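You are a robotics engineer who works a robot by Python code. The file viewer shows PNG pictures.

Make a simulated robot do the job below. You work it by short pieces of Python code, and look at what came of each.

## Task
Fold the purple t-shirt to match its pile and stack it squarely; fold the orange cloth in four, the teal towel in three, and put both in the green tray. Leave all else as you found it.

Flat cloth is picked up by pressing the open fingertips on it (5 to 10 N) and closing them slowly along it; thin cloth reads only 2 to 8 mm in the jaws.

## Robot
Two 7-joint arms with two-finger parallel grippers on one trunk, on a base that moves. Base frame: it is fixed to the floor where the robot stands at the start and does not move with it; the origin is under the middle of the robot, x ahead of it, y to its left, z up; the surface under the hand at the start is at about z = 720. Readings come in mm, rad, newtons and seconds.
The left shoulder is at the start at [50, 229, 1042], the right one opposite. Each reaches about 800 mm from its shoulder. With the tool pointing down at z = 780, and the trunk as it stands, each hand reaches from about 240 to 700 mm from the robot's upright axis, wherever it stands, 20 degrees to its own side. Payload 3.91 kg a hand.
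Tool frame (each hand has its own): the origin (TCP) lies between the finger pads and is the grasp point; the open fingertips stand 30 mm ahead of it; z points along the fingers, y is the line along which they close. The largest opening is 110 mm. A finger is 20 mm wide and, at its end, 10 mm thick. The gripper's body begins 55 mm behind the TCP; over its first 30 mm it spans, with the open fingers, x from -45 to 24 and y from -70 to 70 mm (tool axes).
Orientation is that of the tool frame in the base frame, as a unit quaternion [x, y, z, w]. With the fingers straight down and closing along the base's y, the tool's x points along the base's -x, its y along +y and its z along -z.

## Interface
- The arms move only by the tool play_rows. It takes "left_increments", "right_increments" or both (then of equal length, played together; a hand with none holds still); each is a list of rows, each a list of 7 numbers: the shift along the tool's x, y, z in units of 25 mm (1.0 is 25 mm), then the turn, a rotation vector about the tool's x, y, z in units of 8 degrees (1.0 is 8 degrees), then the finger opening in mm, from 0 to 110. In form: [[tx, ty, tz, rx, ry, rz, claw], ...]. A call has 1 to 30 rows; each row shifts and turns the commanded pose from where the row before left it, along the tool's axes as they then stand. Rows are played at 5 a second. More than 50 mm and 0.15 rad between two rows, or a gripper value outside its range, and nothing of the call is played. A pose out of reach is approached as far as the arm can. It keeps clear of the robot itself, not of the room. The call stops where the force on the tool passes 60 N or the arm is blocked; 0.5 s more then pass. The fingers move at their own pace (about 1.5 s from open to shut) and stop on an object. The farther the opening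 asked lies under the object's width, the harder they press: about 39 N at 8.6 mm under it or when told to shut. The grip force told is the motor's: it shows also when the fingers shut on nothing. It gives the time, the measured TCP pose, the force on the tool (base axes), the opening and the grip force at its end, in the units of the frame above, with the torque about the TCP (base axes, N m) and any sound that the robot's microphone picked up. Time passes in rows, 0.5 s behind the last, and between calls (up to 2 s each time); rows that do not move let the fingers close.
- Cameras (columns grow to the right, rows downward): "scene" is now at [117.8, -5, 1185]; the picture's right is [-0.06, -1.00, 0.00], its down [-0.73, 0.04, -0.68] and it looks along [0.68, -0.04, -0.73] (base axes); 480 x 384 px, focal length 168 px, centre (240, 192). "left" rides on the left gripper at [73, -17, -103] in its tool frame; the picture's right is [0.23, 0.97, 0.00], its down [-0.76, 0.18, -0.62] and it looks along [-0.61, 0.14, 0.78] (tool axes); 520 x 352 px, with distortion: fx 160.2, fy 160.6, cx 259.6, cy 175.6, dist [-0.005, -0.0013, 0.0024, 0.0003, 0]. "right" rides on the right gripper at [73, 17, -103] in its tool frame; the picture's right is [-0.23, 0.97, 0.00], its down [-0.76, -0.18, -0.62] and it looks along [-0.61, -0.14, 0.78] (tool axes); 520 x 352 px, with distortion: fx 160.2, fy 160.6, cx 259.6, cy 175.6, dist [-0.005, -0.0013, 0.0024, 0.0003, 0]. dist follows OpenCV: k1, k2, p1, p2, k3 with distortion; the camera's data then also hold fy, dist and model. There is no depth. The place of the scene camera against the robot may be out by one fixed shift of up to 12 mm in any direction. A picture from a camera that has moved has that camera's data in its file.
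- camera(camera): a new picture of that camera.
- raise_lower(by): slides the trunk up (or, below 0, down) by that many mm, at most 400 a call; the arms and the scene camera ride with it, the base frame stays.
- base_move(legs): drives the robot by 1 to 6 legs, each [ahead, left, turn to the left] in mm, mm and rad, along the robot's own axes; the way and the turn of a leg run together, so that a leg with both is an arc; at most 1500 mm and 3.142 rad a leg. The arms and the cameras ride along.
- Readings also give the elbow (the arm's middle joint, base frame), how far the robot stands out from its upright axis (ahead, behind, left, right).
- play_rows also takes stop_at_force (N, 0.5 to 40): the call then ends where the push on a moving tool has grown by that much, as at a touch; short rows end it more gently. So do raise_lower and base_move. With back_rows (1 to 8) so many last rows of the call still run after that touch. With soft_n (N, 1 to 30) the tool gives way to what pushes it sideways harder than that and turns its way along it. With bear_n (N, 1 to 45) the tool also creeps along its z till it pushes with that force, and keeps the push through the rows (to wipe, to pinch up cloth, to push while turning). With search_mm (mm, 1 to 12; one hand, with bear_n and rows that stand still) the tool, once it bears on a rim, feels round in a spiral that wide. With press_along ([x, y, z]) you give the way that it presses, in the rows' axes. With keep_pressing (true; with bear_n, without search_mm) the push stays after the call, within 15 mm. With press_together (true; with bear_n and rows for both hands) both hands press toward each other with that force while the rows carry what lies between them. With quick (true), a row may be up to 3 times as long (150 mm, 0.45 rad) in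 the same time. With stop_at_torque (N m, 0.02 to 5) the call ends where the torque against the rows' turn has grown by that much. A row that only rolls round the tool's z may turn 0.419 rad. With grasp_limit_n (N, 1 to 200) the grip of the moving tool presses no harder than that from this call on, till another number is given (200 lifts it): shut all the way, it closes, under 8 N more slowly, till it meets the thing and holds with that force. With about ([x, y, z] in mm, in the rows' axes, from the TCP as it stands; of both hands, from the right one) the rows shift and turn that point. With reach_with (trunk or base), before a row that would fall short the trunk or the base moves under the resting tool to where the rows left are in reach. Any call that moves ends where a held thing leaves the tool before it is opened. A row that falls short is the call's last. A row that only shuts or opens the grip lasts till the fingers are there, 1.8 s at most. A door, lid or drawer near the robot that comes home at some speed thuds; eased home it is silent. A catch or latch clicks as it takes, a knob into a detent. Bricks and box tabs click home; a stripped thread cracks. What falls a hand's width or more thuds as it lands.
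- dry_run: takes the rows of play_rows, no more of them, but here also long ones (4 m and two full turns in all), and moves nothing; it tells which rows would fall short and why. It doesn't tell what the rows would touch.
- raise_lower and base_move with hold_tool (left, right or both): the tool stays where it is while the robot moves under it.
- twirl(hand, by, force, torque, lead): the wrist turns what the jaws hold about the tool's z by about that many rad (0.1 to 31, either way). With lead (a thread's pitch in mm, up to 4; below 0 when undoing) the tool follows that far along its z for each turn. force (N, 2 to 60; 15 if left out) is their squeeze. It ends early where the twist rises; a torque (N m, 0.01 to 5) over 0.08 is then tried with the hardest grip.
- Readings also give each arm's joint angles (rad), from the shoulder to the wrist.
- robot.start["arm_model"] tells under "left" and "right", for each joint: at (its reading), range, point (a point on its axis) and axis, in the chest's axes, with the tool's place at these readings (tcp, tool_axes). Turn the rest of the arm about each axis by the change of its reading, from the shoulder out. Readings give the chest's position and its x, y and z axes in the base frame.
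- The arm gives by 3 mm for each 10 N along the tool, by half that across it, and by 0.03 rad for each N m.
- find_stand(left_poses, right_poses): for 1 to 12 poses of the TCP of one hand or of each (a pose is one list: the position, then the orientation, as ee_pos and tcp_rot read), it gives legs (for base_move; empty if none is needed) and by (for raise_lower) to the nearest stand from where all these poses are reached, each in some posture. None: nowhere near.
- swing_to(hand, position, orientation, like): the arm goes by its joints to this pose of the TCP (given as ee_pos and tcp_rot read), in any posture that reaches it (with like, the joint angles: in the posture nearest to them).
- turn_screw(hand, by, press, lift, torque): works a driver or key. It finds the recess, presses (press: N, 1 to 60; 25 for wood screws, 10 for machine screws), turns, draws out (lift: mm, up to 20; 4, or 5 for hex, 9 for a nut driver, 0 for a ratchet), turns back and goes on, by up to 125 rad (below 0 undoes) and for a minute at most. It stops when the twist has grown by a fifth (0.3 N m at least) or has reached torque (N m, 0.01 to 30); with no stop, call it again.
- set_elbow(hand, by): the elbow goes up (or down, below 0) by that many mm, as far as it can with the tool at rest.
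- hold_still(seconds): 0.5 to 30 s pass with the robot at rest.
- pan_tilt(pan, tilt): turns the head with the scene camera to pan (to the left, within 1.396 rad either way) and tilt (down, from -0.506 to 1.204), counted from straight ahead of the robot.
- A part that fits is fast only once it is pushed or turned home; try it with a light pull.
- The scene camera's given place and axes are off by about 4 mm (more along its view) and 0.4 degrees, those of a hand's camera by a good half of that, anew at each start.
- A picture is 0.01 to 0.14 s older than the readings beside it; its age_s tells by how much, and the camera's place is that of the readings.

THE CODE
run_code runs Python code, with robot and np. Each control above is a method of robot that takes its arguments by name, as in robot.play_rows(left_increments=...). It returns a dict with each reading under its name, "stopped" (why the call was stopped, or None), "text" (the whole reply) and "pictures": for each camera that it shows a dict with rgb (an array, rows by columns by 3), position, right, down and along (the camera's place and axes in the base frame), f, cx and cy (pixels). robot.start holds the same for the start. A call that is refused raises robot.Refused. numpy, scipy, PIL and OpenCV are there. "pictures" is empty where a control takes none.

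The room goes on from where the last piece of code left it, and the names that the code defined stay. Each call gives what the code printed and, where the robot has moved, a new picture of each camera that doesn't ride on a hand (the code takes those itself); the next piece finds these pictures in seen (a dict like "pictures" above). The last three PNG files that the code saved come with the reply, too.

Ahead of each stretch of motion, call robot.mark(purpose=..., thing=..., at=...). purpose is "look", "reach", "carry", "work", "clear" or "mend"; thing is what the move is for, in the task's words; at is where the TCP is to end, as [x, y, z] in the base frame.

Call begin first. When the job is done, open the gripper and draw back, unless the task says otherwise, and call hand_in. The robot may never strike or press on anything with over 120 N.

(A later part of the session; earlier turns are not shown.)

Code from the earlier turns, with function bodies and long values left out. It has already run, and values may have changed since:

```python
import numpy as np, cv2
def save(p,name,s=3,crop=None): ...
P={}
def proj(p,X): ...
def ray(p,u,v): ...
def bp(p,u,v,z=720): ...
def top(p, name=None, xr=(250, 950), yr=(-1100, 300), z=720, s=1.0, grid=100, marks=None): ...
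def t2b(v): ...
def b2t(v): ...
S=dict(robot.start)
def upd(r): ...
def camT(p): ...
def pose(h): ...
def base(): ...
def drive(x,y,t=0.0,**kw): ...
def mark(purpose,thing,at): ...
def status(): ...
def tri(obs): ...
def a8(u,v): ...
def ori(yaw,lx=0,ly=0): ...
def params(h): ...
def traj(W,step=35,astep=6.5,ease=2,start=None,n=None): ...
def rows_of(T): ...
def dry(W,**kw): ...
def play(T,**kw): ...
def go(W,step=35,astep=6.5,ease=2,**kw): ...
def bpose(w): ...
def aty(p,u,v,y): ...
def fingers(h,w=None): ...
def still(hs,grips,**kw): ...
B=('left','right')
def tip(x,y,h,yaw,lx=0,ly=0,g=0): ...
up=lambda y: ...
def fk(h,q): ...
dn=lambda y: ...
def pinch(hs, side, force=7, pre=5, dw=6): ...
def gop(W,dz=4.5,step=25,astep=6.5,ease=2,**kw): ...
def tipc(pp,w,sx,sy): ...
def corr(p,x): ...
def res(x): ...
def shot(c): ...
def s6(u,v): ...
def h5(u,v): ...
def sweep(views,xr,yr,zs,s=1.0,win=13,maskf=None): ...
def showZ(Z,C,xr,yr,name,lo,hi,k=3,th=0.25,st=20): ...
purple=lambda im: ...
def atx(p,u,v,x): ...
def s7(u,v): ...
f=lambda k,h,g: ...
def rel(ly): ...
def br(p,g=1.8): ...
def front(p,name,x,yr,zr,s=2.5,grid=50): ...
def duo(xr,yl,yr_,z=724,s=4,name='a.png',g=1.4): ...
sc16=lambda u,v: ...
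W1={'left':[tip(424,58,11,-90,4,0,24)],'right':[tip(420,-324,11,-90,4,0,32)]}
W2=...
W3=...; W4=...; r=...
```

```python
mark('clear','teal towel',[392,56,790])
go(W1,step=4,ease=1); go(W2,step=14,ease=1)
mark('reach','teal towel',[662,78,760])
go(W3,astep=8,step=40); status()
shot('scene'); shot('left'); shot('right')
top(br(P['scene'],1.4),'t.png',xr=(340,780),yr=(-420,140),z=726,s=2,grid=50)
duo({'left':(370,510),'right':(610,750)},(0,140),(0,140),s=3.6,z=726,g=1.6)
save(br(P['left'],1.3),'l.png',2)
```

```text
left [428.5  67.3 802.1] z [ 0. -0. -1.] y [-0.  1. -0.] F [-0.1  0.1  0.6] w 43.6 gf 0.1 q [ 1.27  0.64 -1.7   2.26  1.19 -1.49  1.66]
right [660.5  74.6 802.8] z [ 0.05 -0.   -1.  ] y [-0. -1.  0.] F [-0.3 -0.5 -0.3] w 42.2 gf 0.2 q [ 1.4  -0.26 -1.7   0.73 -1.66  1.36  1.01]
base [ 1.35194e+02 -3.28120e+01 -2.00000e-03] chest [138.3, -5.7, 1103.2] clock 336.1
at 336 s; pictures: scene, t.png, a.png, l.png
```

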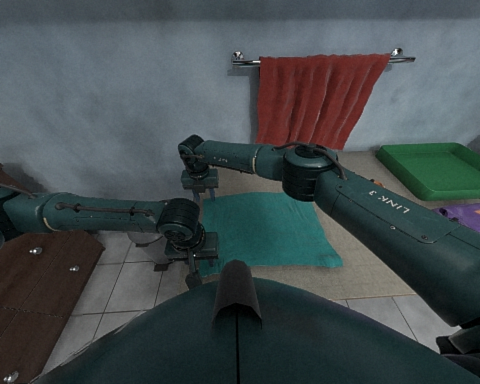

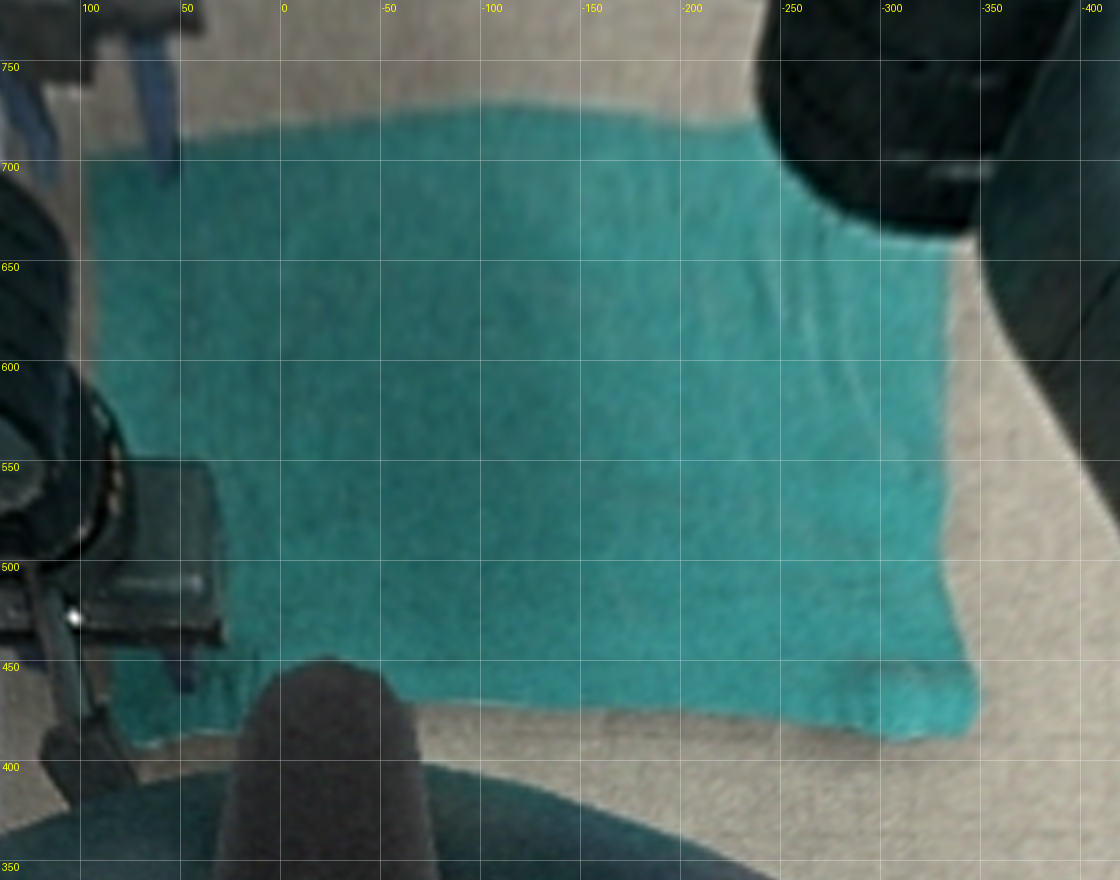

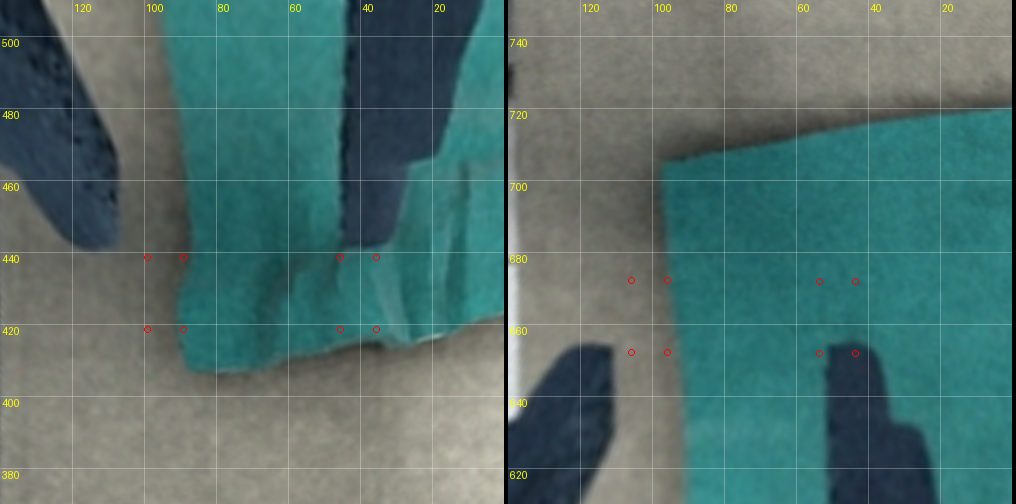

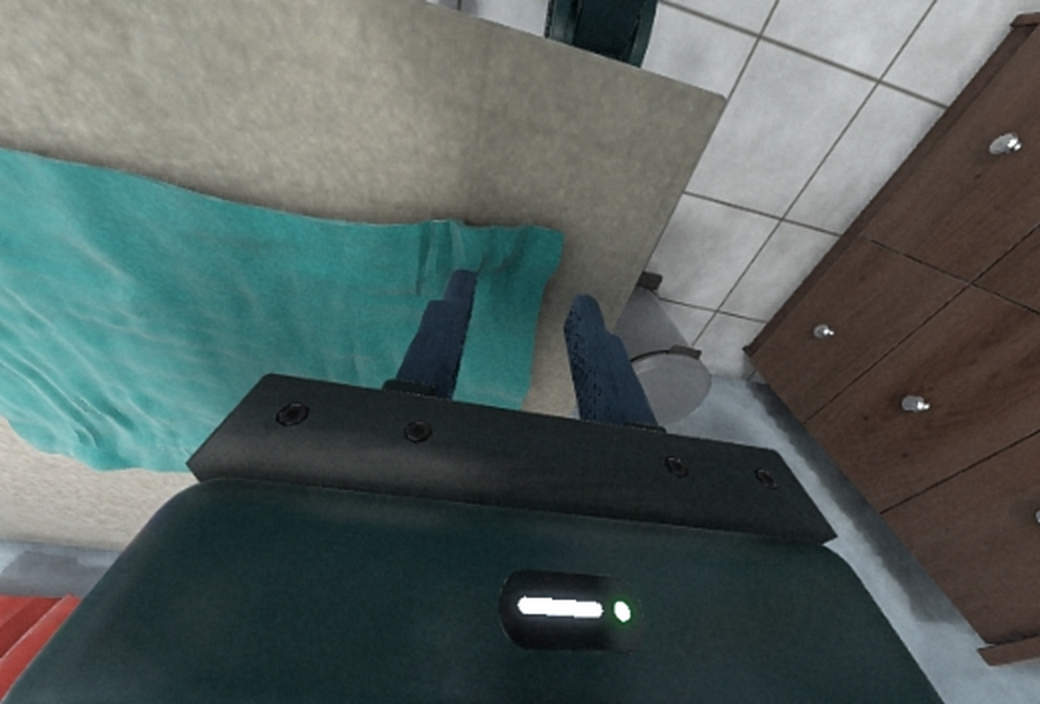

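```python
W={'left':[tip(432,74,10,0,0,-1.5,44)],'right':[tip(662,79,10,-180,3,-1.5,44)]}
go(W,step=20,ease=1)
mark('work','teal towel',[449,-143,766])
pinch(B,{'left':-1,'right':+1},force=7,pre=5,dw=5); status()
shot('left'); shot('right')
save(br(P['left'],1.5),'a.png',4,(170,70,340,210)); save(br(P['right'],1.6),'b.png',4,(170,70,340,210))
ok=min(S['left_grip_width'],S['right_grip_width'])>2.2
pl=[(42,40,0,1),(8,80,0,5),(-47,96,4,10),(-100,70,12,15),(-129,34,18,17),(-137,17,20,17)]
W={'left':[tip(432+d,y,h,0,0,l) for y,h,l,d in pl],'right':[tip(662+d*1.1,y+3,h,-180,2,l) for y,h,l,d in pl]}
r=dry(W,step=22)
if ok and 'every row' in r['text']:
    gop(W,step=22); status()
    shot('scene'); shot('left'); shot('right')
    duo({'left':(380,580),'right':(570,770)},(-240,20),(-240,20),s=2.2,z=730,g=1.6)
    save(br(P['left'],1.3),'l.png',2); save(br(P['right'],1.4),'r.png',2)
```

```text
left [432.1  55.7 753. ] z [-0.01 -0.02 -1.  ] y [ 0.01  1.   -0.02] F [-0.6  3.2  6.6] w 4.4 gf 39.5 q [ 1.17  0.59 -1.75  2.14  1.07 -1.41  1.61]
right [660.3  62.6 756.1] z [ 0.06 -0.01 -1.  ] y [ 0.   -1.    0.01] F [-0.1  3.8  7.1] w 4.0 gf 39.4 q [ 1.31 -0.26 -1.75  0.67 -1.7   1.29  0.98]
base [ 1.35194e+02 -3.28120e+01 -2.00000e-03] chest [137.2, -5.6, 1103.1] clock 340.7
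rows 15 | every row is in reach
right off by [ 0.1 -3.3  2.8]
left [ 450.2 -147.8  770.2] z [-0.    0.33 -0.94] y [-0.01  0.94  0.33] F [0.4 0.2 0.6] w 4.1 gf 38.9 q [ 1.24 -0.31 -1.77  1.29  1.32 -1.74  1.66]
right [ 679.8 -147.6  770. ] z [ 0.04  0.33 -0.94] y [ 0.   -0.94 -0.33] F [-0.8 -0.8  0.2] w 3.8 gf 38.8 q [ 1.26  0.53 -1.56  1.27 -1.54  1.1   0.69]
base [ 1.35194e+02 -3.28120e+01 -2.00000e-03] chest [138.4, -5.9, 1102.5] clock 344.3
at 344 s; pictures: scene, a.png, l.png, r.png
```

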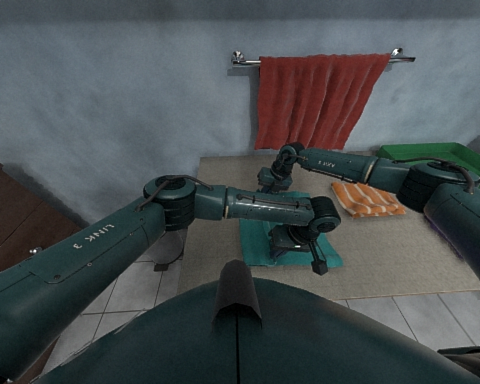

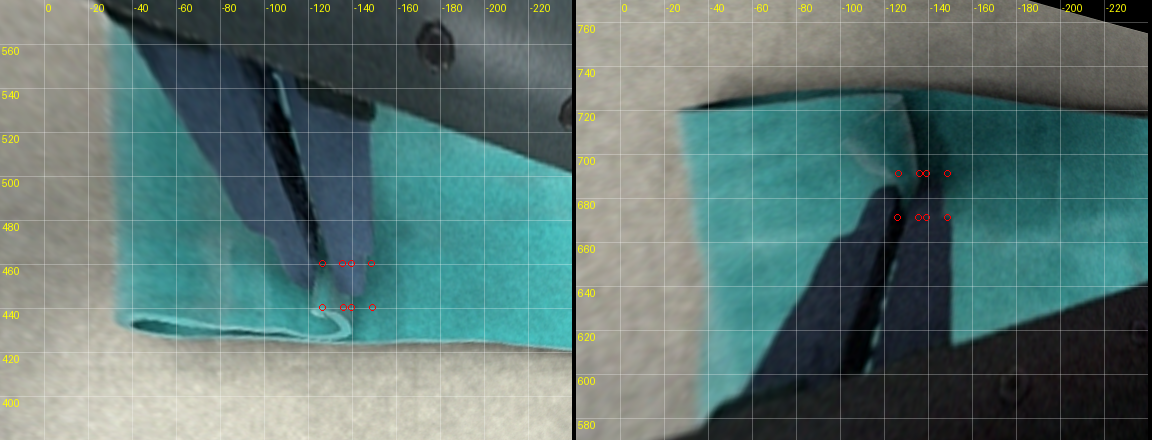

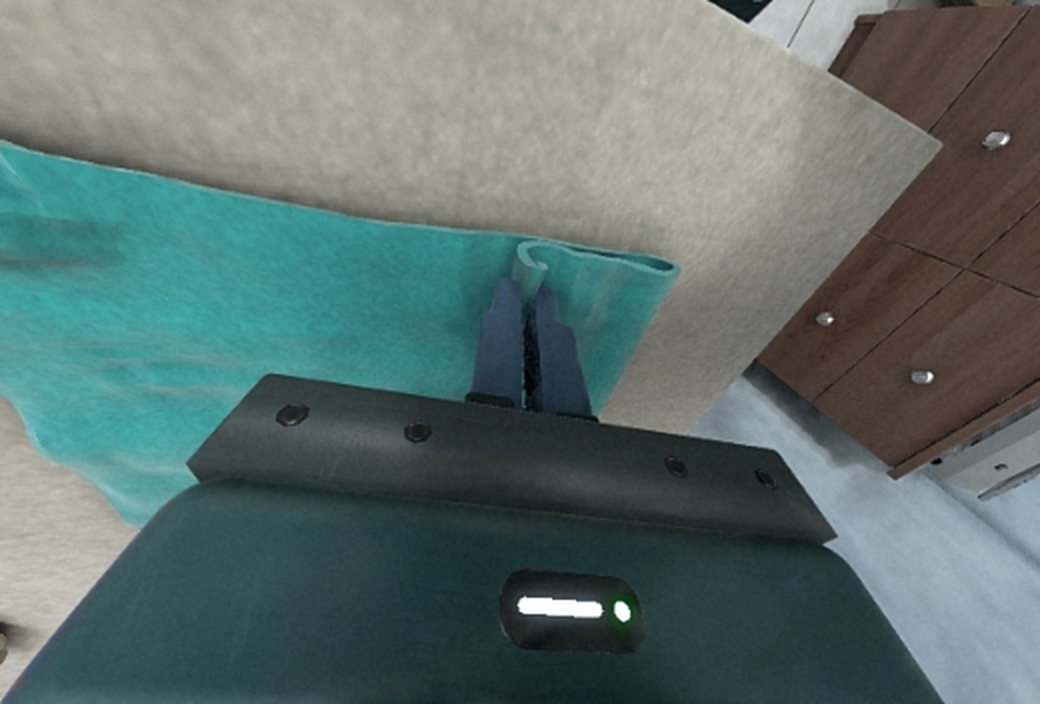

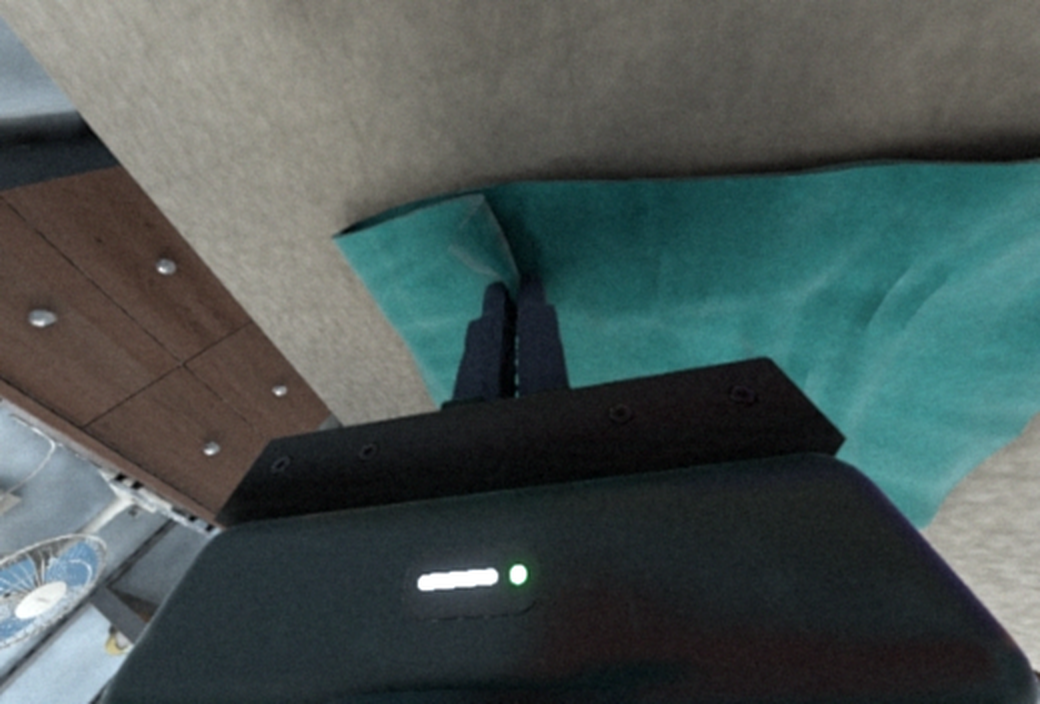

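```python
status()
shot('scene')
top(br(P['scene'],1.4),'t.png',xr=(340,780),yr=(-420,60),z=730,s=2.2,grid=50)
print('near fold',tri([(P['left'],681/2,268/2),(P['scene'],241,265)]), bp(P['left'],681/2,268/2,730))
print('far fold',bp(P['right'],334/2,237/2,730))
```

```text
left [ 450.2 -147.8  770.2] z [-0.    0.33 -0.94] y [-0.01  0.94  0.33] F [0.4 0.2 0.6] w 4.1 gf 38.9 q [ 1.24 -0.31 -1.77  1.29  1.32 -1.74  1.66]
right [ 679.8 -147.6  770. ] z [ 0.04  0.33 -0.94] y [ 0.   -0.94 -0.33] F [-0.8 -0.8  0.2] w 3.8 gf 38.8 q [ 1.26  0.53 -1.56  1.27 -1.54  1.1   0.69]
base [ 1.35194e+02 -3.28120e+01 -2.00000e-03] chest [138.4, -5.9, 1102.5] clock 344.3
near fold (array([430.1, -40.6, 735.3]), [[-0.1, 0.3], [-0.0, 0.1]]) [431.98766748 -33.9699805  730.        ]
far fold [719.77566037 -28.44784568 730.        ]
at 344 s; pictures: t.png
```

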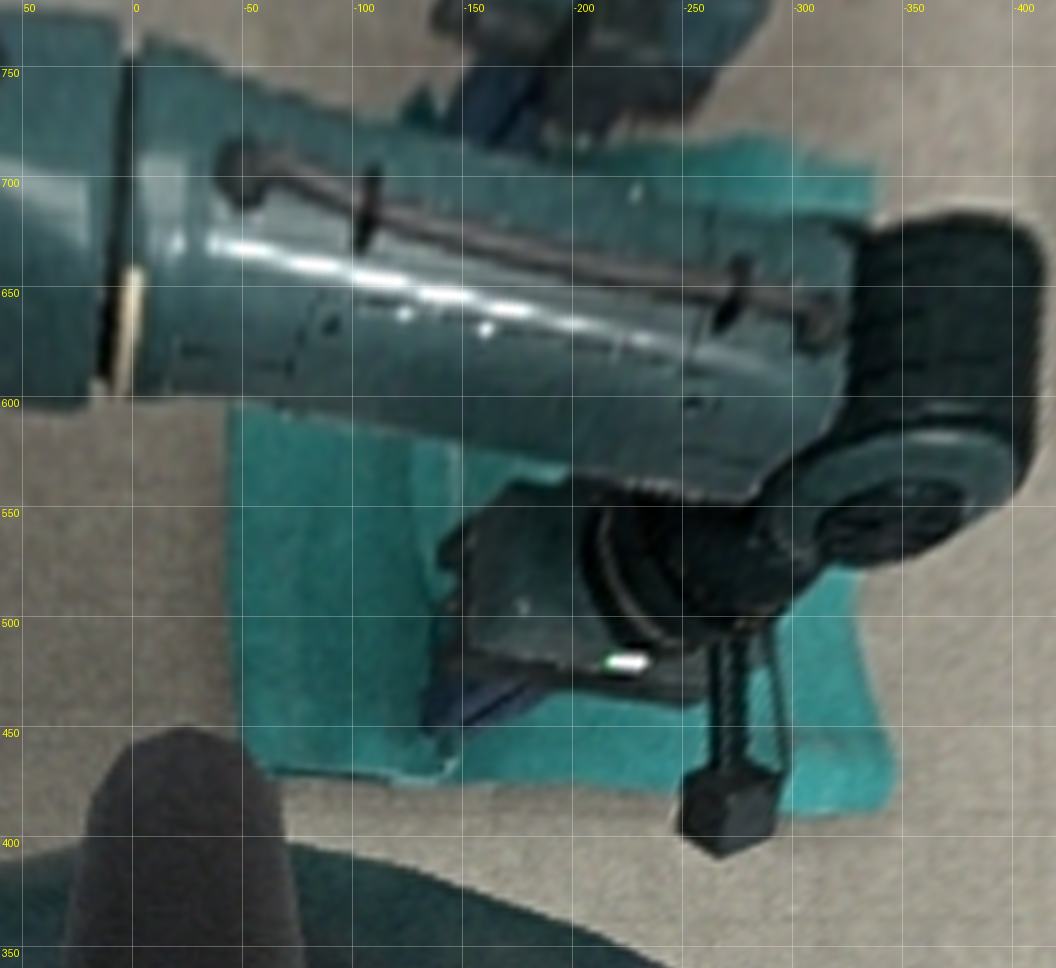

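```python
W0={'left':[tip(449,-146,16,0,0,18)],'right':[tip(680,-146,16,-180,2,18)]}
W1={'left':[tip(449,-156,17,0,0,13,26)],'right':[tip(680,-156,17,-180,2,13,26)]}
W2={'left':[tip(449,-178,14,0,0,5,26),tip(449,-198,13,0,0,0,26),tip(445,-212,32,0,0,-2,32),tip(436,-230,55,0,0,0,44)],
    'right':[tip(681,-178,15,-180,2,5,26),tip(681,-198,14,-180,1,0,26),tip(682,-212,32,-180,0,-2,32),tip(682,-230,55,-180,0,0,44)]}
r=dry({h:W0[h]+W1[h]+W2[h] for h in B})
if 'every row' in r['text']:
    go(W0,step=6,ease=1)
    mark('clear','teal towel',[436,-230,807])
    go(W1,step=4,ease=1); go(W2,step=15,ease=1); status()
    shot('left'); shot('right'); tA={k:P[k] for k in P}
    duo({'left':(380,580),'right':(570,770)},(-360,-20),(-360,-20),s=1.7,z=730,g=1.6,name='b.png')
    mark('reach','teal towel',[436,-318,760])
    drive(133,-122,0.0); status()
shot('scene'); shot('left'); shot('right')
duo({'left':(380,520),'right':(620,760)},(-380,-240),(-380,-240),s=3.6,z=726,g=1.6)
top(br(P['scene'],1.4),'t.png',xr=(340,780),yr=(-420,60),z=730,s=2.2,grid=50)
```

```text
rows 7 | every row is in reach
left [ 436.4 -229.8  807.5] z [ 0. -0. -1.] y [-0.  1. -0.] F [-0.1  0.2  0.5] w 43.7 gf 0.0 q [ 1.26 -0.36 -1.65  1.31  1.28 -1.53  1.7 ]
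right [ 682.1 -230.2  807.1] z [ 0.01 -0.   -1.  ] y [ 0. -1.  0.] F [-0.6 -0.5  0. ] w 44.6 gf 0.0 q [ 1.42  0.58 -1.67  1.31 -1.66  1.36  0.74]
base [ 1.35194e+02 -3.28120e+01 -2.00000e-03] chest [138.3, -5.8, 1103.6] clock 348.6
left [ 434.6 -319.8  807. ] z [ 0. -0. -1.] y [-0.  1. -0.] F [-0.1  0.2  0.6] w 43.7 gf 0.0 q [ 1.26 -0.36 -1.65  1.31  1.28 -1.53  1.7 ]
right [ 680.4 -319.5  806.7] z [ 0.01 -0.   -1.  ] y [ 0. -1.  0.] F [ 0.2 -0.3 -0.4] w 44.6 gf 0.1 q [ 1.42  0.58 -1.67  1.31 -1.66  1.36  0.74]
base [ 1.27691e+02 -1.23857e+02  1.00000e-03] chest [152.6, -95.4, 1103.7] clock 350.3
at 350 s; pictures: scene, b.png, a.png, t.png
```

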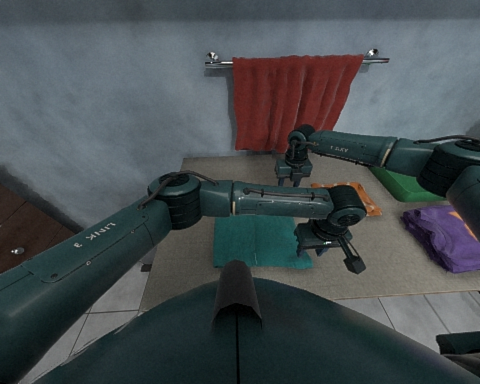

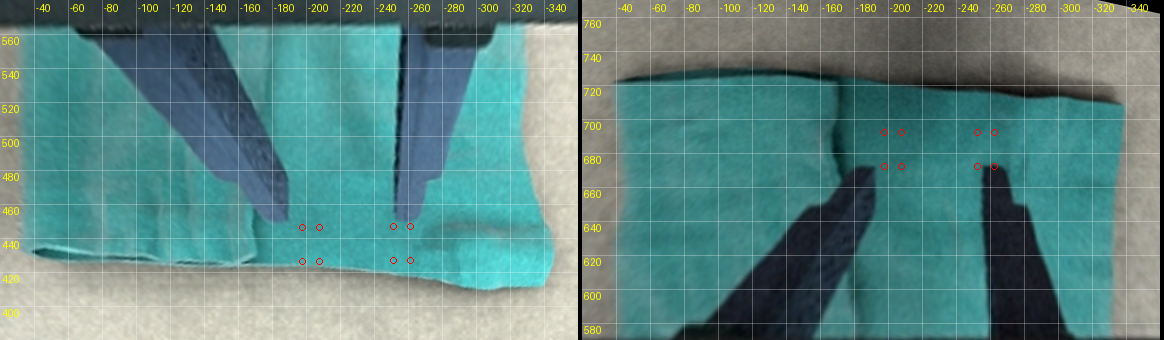

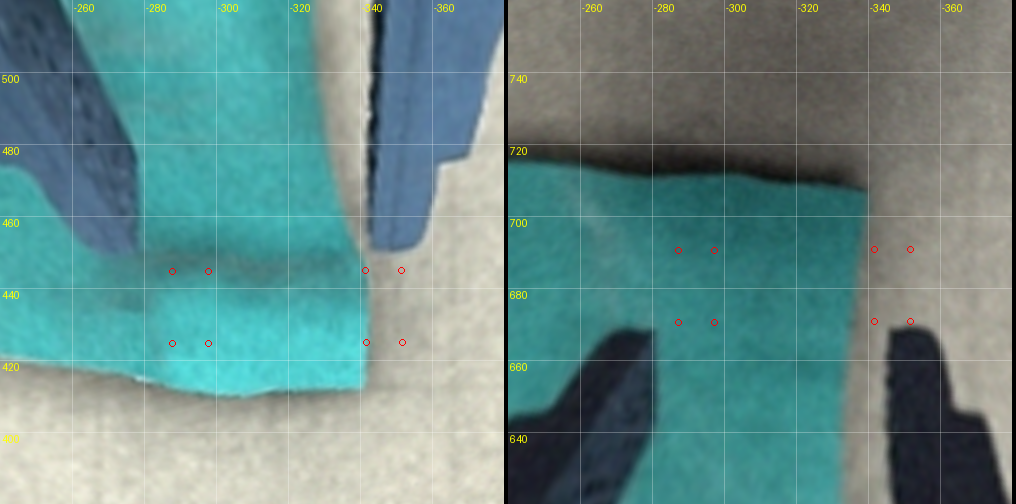

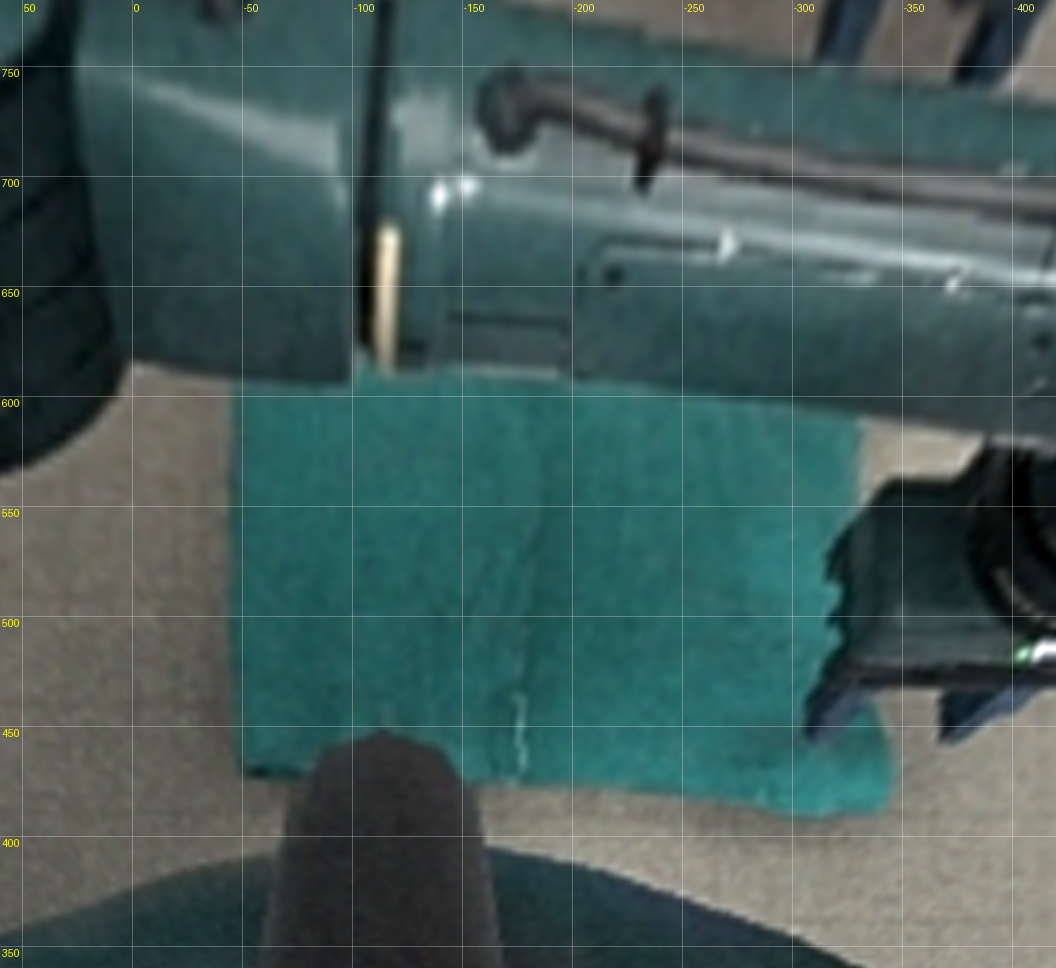

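```python
Wd={'left':[tip(436,-326,11,0,0,1.5,44)],'right':[tip(665,-319,10,-180,1,1.5,44)]}
pl=[(-290,40,0,1),(-255,82,0,5),(-195,100,-3,10),(-135,76,-8,15),(-98,42,-10,17),(-85,23,-10,17)]
Wf={'left':[tip(436+d,y-2,h,0,0,l*1.6) for y,h,l,d in pl],'right':[tip(665+d*0.95,y+2,h,-180,1+d/5,l) for y,h,l,d in pl]}
W1={'left':[tip(453,-76,23,0,0,-11,26)],'right':[tip(681,-73,23,-180,4,-7,26)]}
W2={'left':[tip(453,-54,20,0,0,-4,26),tip(453,-32,18,0,0,2,26),tip(456,-30,36,0,0,2,32),tip(470,-50,60,0,0,0,46)],
    'right':[tip(681,-52,20,-180,4,-1,26),tip(681,-32,19,-180,4,5,26),tip(678,-30,36,-180,4,5,32),tip(665,-50,60,-180,2,0,46)]}
r=dry({h:Wd[h]+Wf[h]+W1[h]+W2[h] for h in B})
```

```text
rows 17 | every row is in reach
at 350 s; pictures: scene
```

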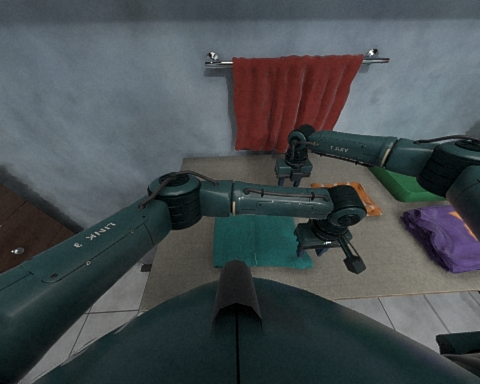

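```python
go(Wd,step=20,ease=1)
mark('work','teal towel',[453,-80,775])
pinch(B,{'left':+1,'right':-1},force=7,pre=5,dw=5); status()
ok=min(S['left_grip_width'],S['right_grip_width'])>2.2
if ok:
    gop(Wf,step=22); status()
shot('scene'); shot('left'); shot('right')
duo({'left':(380,580),'right':(570,770)},(-240,20),(-240,20),s=2.2,z=734,g=1.6)
top(br(P['scene'],1.4),'t.png',xr=(340,780),yr=(-320,60),z=734,s=2.2,grid=50)
save(br(P['left'],1.3),'l.png',2)
```

```text
left [ 434.4 -308.8  753.6] z [-0.    0.02 -1.  ] y [0.01 1.   0.02] F [-1.5 -2.7  7.6] w 4.8 gf 39.4 q [ 1.16 -0.35 -1.73  1.26  1.22 -1.47  1.65]
right [ 664.5 -302.3  753.8] z [ 0.02  0.02 -1.  ] y [ 0.   -1.   -0.02] F [-0.6 -4.1  6.8] w 4.6 gf 39.4 q [ 1.32  0.56 -1.69  1.32 -1.72  1.25  0.8 ]
base [ 1.27619e+02 -1.24251e+02  1.00000e-03] chest [151.9, -95.7, 1103.8] clock 354.7
left [453.3 -76.7 776.5] z [ 0.   -0.27 -0.96] y [-0.01  0.96 -0.27] F [-0.1 -0.1  0.6] w 4.2 gf 39.1 q [ 1.11  0.62 -1.6   2.12  1.11 -1.25  1.52]
right [678.6 -75.5 776.8] z [ 0.08 -0.17 -0.98] y [-0.01 -0.99  0.17] F [-0.3 -0.5  0.2] w 4.4 gf 39.5 q [ 1.36 -0.21 -1.74  0.7  -1.78  1.42  0.96]
base [ 1.27619e+02 -1.24251e+02  1.00000e-03] chest [152.6, -95.6, 1102.7] clock 358.9
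at 359 s; pictures: scene, a.png, t.png, l.png
```

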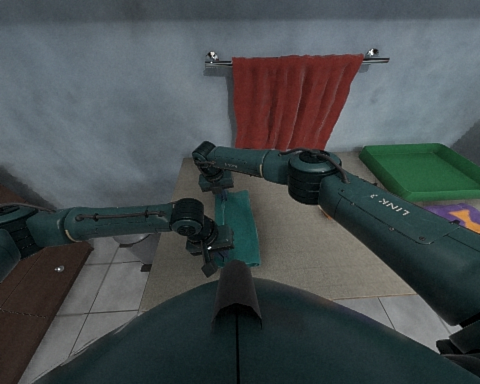

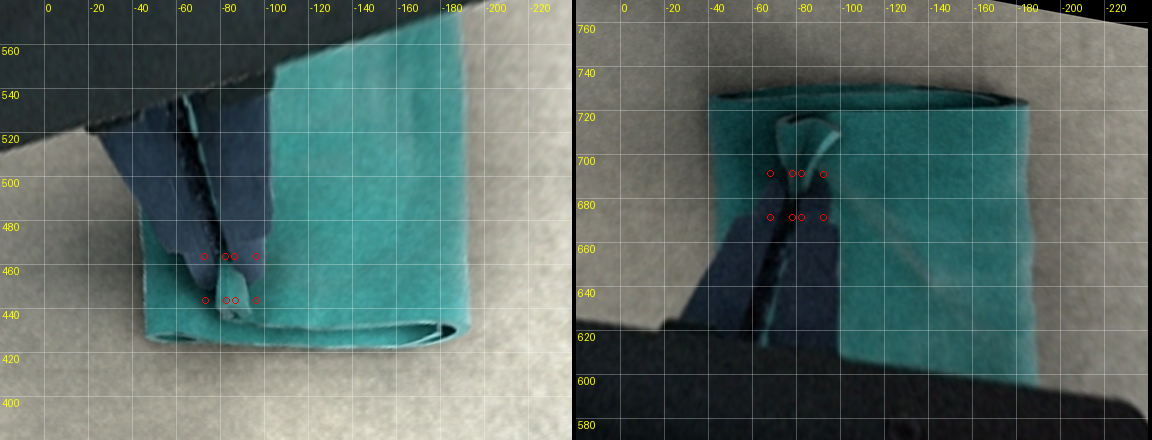

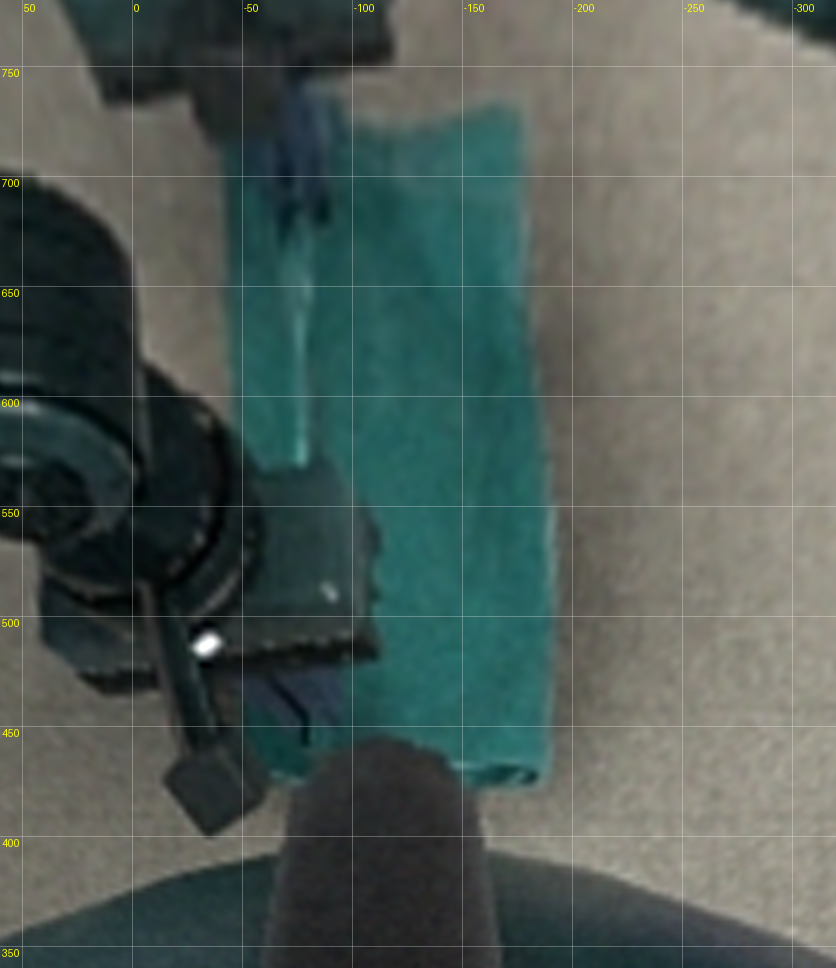

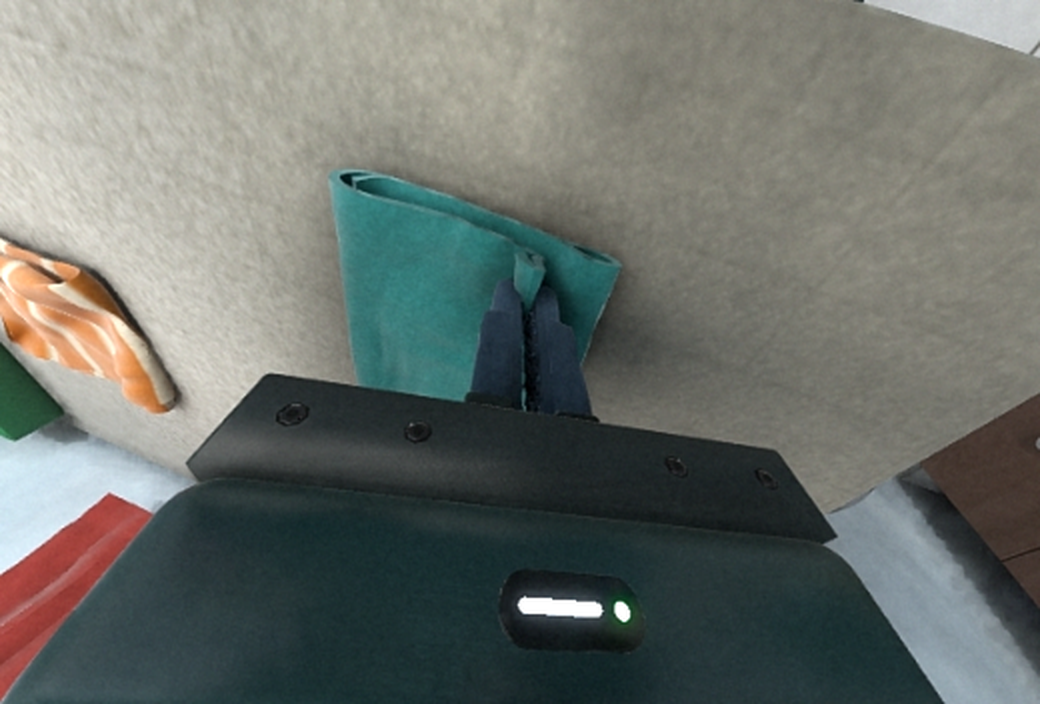

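```python
mark('clear','teal towel',[470,-50,812])
W2={'left':[tip(452,-54,18,0,0,-4,26),tip(451,-30,16,0,0,2,26),tip(456,-28,36,0,0,2,32),tip(480,-52,60,0,0,0,50)],
    'right':[tip(681,-52,19,-180,4,-1,26),tip(681,-31,18,-180,4,5,26),tip(678,-30,36,-180,4,5,32),tip(660,-52,60,-180,2,0,50)]}
r=dry({h:W1[h]+W2[h] for h in B})
if 'every row' in r['text']:
    go(W1,step=4,ease=1); go(W2,step=15,ease=1); status()
shot('scene'); shot('left'); shot('right')
duo({'left':(380,580),'right':(570,770)},(-240,20),(-240,20),s=2.2,z=734,g=1.6)
save(br(P['left'],1.3),'l.png',2); save(br(P['right'],1.4),'r.png',2)
```

```text
rows 7 | every row is in reach
left [480.  -51.5 811.9] z [-0. -0. -1.] y [ 0.  1. -0.] F [0.  0.1 0.4] w 50.3 gf 0.0 q [ 1.26  0.53 -1.59  2.04  1.26 -1.53  1.52]
right [658.7 -52.7 811.5] z [ 0.04  0.   -1.  ] y [ 0. -1. -0.] F [-0.2 -0.2  0.2] w 50.5 gf 0.0 q [ 1.4  -0.1  -1.65  0.92 -1.7   1.4   1.04]
base [ 1.27619e+02 -1.24251e+02  1.00000e-03] chest [152.6, -95.5, 1103.2] clock 362.0
at 362 s; pictures: scene, a.png, l.png, r.png
```

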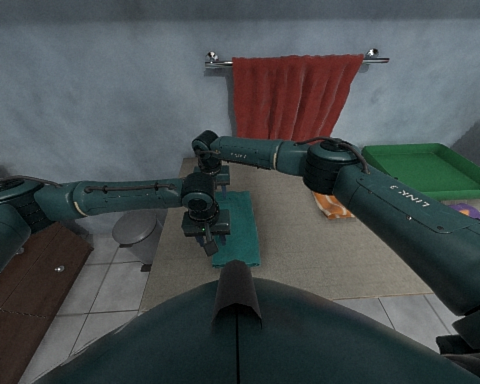

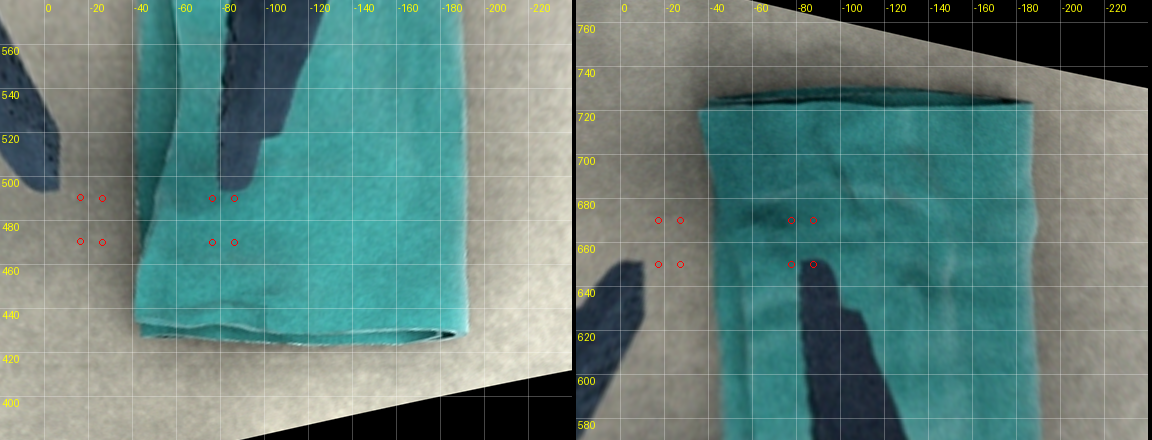

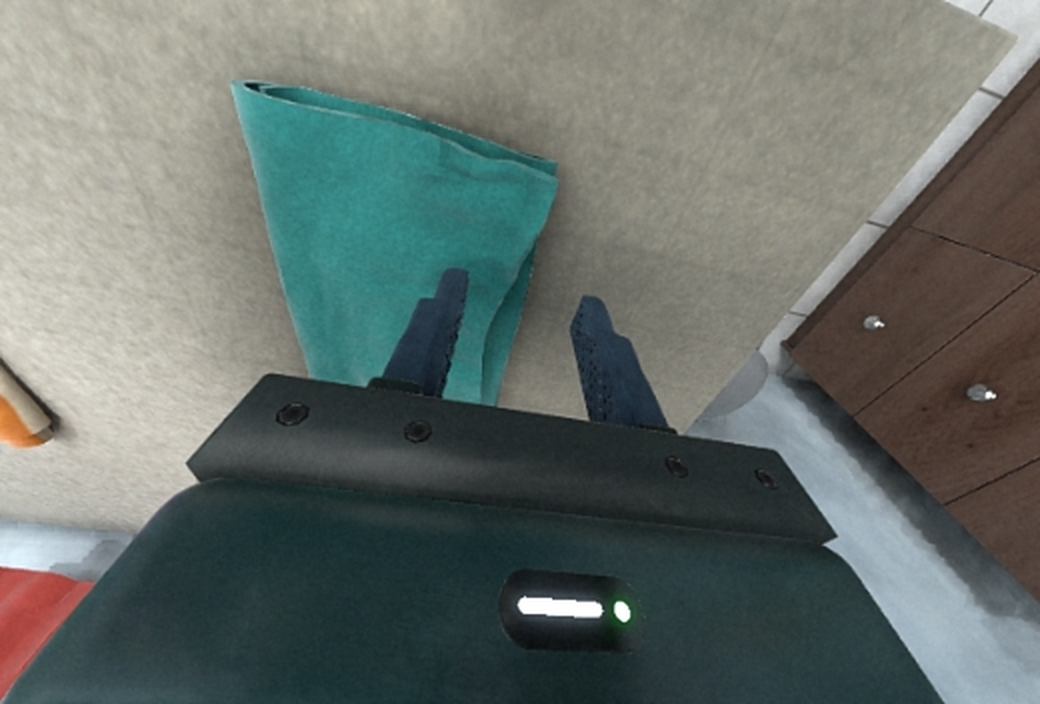

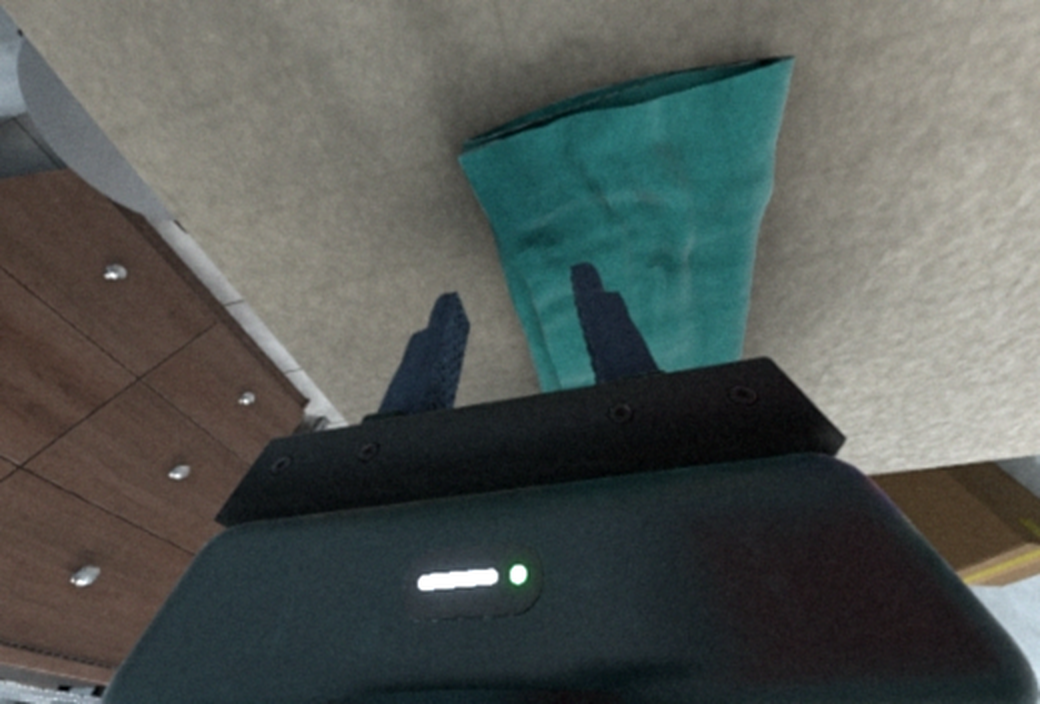

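```python
towel_folded={k:P[k] for k in P}
def scoop_rows(x,yin,hin,yaw,s,w0,t,lx=0,wend=10,dw=5,pre=5,lmax=22):
    # inner fingertip stays at (x,yin,hin); s=+1: the cloth's body lies toward +y; t: thickness under the inner finger
    ws=list(np.arange(w0,wend-0.1,-dw)); out=[]
    for w in [ws[0]]*(pre+1)+ws[1:]:
        l=min(lmax,np.degrees(np.arcsin(t/(w+10)))); r=np.radians(l)
        out.append(tip(x,yin-s*w/2*np.cos(r),hin-w/2*np.sin(r),yaw,lx,s*l,w))
    last=list(out[-1]); last[6]=0.; out+= [last,last]
    return np.array(out,float)
T={'left':scoop_rows(486,-146,13,0,+1,52,8.6,wend=12),'right':scoop_rows(666,-143,15,-180,+1,52,8.6,wend=12)}
mark('reach','teal towel',T['left'][0][:3])
up=lambda w,d:[w[0],w[1],w[2]+d,*w[3:]]
W={h:[up(T[h][0],40),list(T[h][0])] for h in B}
r=dry({h:W[h]+[list(T[h][-1])] for h in B},step=28)
print(np.round(T['left'],1))
```

```text
rows 11 | every row is in reach
[[ 486.  -175.9  761.1    0.     0.     8.    52. ]
 [ 486.  -175.9  761.1    0.     0.     8.    52. ]
 [ 486.  -175.9  761.1    0.     0.     8.    52. ]
 [ 486.  -175.9  761.1    0.     0.     8.    52. ]
 [ 486.  -175.9  761.1    0.     0.     8.    52. ]
 [ 486.  -175.9  761.1    0.     0.     8.    52. ]
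 [ 486.  -173.8  761.1    0.     0.     8.7   47. ]
 [ 486.  -171.7  761.1    0.     0.     9.5   42. ]
 [ 486.  -169.7  761.1    0.     0.    10.5   37. ]
 [ 486.  -167.8  761.1    0.     0.    11.8   32. ]
 [ 486.  -166.1  761.     0.     0.    13.4   27. ]
 [ 486.  -164.7  760.9    0.     0.    15.6   22. ]
 [ 486.  -163.6  760.7    0.     0.    18.6   17. ]
 [ 486.  -162.8  760.6    0.     0.    22.    12. ]
 [ 486.  -162.8  760.6    0.     0.    22.     0. ]
 [ 486.  -162.8  760.6    0.     0.    22.     0. ]]
at 362 s; pictures: scene
```

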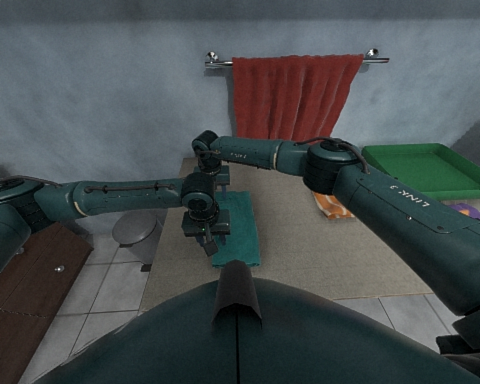

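```python
go(W,step=28); status()
shot('left'); shot('right')
duo({'left':(410,550),'right':(610,750)},(-240,-100),(-240,-100),s=3.6,z=730,g=1.6)
r=play(T,bear_n=7); status()
shot('left'); shot('right')
save(br(P['left'],1.5),'l.png',4,(150,40,380,210)); save(br(P['right'],1.6),'r.png',4,(150,40,380,210))
```

```text
left [ 486.2 -176.   760.6] z [-0.    0.14 -0.99] y [-0.    0.99  0.14] F [-0.2  0.3  0.7] w 50.3 gf 0.0 q [ 1.22  0.02 -1.7   1.56  1.22 -1.59  1.59]
right [ 665.4 -172.8  763.2] z [-0.    0.14 -0.99] y [ 0.   -0.99 -0.14] F [-0.3 -0.8  0.2] w 50.6 gf 0.0 q [ 1.29  0.29 -1.62  1.18 -1.68  1.25  0.9 ]
base [ 1.27619e+02 -1.24251e+02  1.00000e-03] chest [152.6, -95.7, 1103.7] clock 364.1
left off by [ 0.9  0.2 -6.1]
right off by [-0.5  0.6 -7.7]
left [ 486.9 -162.6  754.5] z [ 0.    0.37 -0.93] y [-0.01  0.93  0.37] F [ 0.1 -1.7  5.6] w 11.3 gf 39.1 q [ 1.22 -0.09 -1.76  1.42  1.24 -1.76  1.58]
right [ 665.5 -159.2  754.9] z [-0.01  0.37 -0.93] y [-0.   -0.93 -0.37] F [-1.3 -2.7  6.6] w 9.4 gf 38.8 q [ 1.2   0.35 -1.52  1.19 -1.59  1.1   0.77]
base [ 1.27619e+02 -1.24251e+02  1.00000e-03] chest [152.0, -95.9, 1103.7] clock 367.9
at 368 s; pictures: scene, a.png, l.png, r.png
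```

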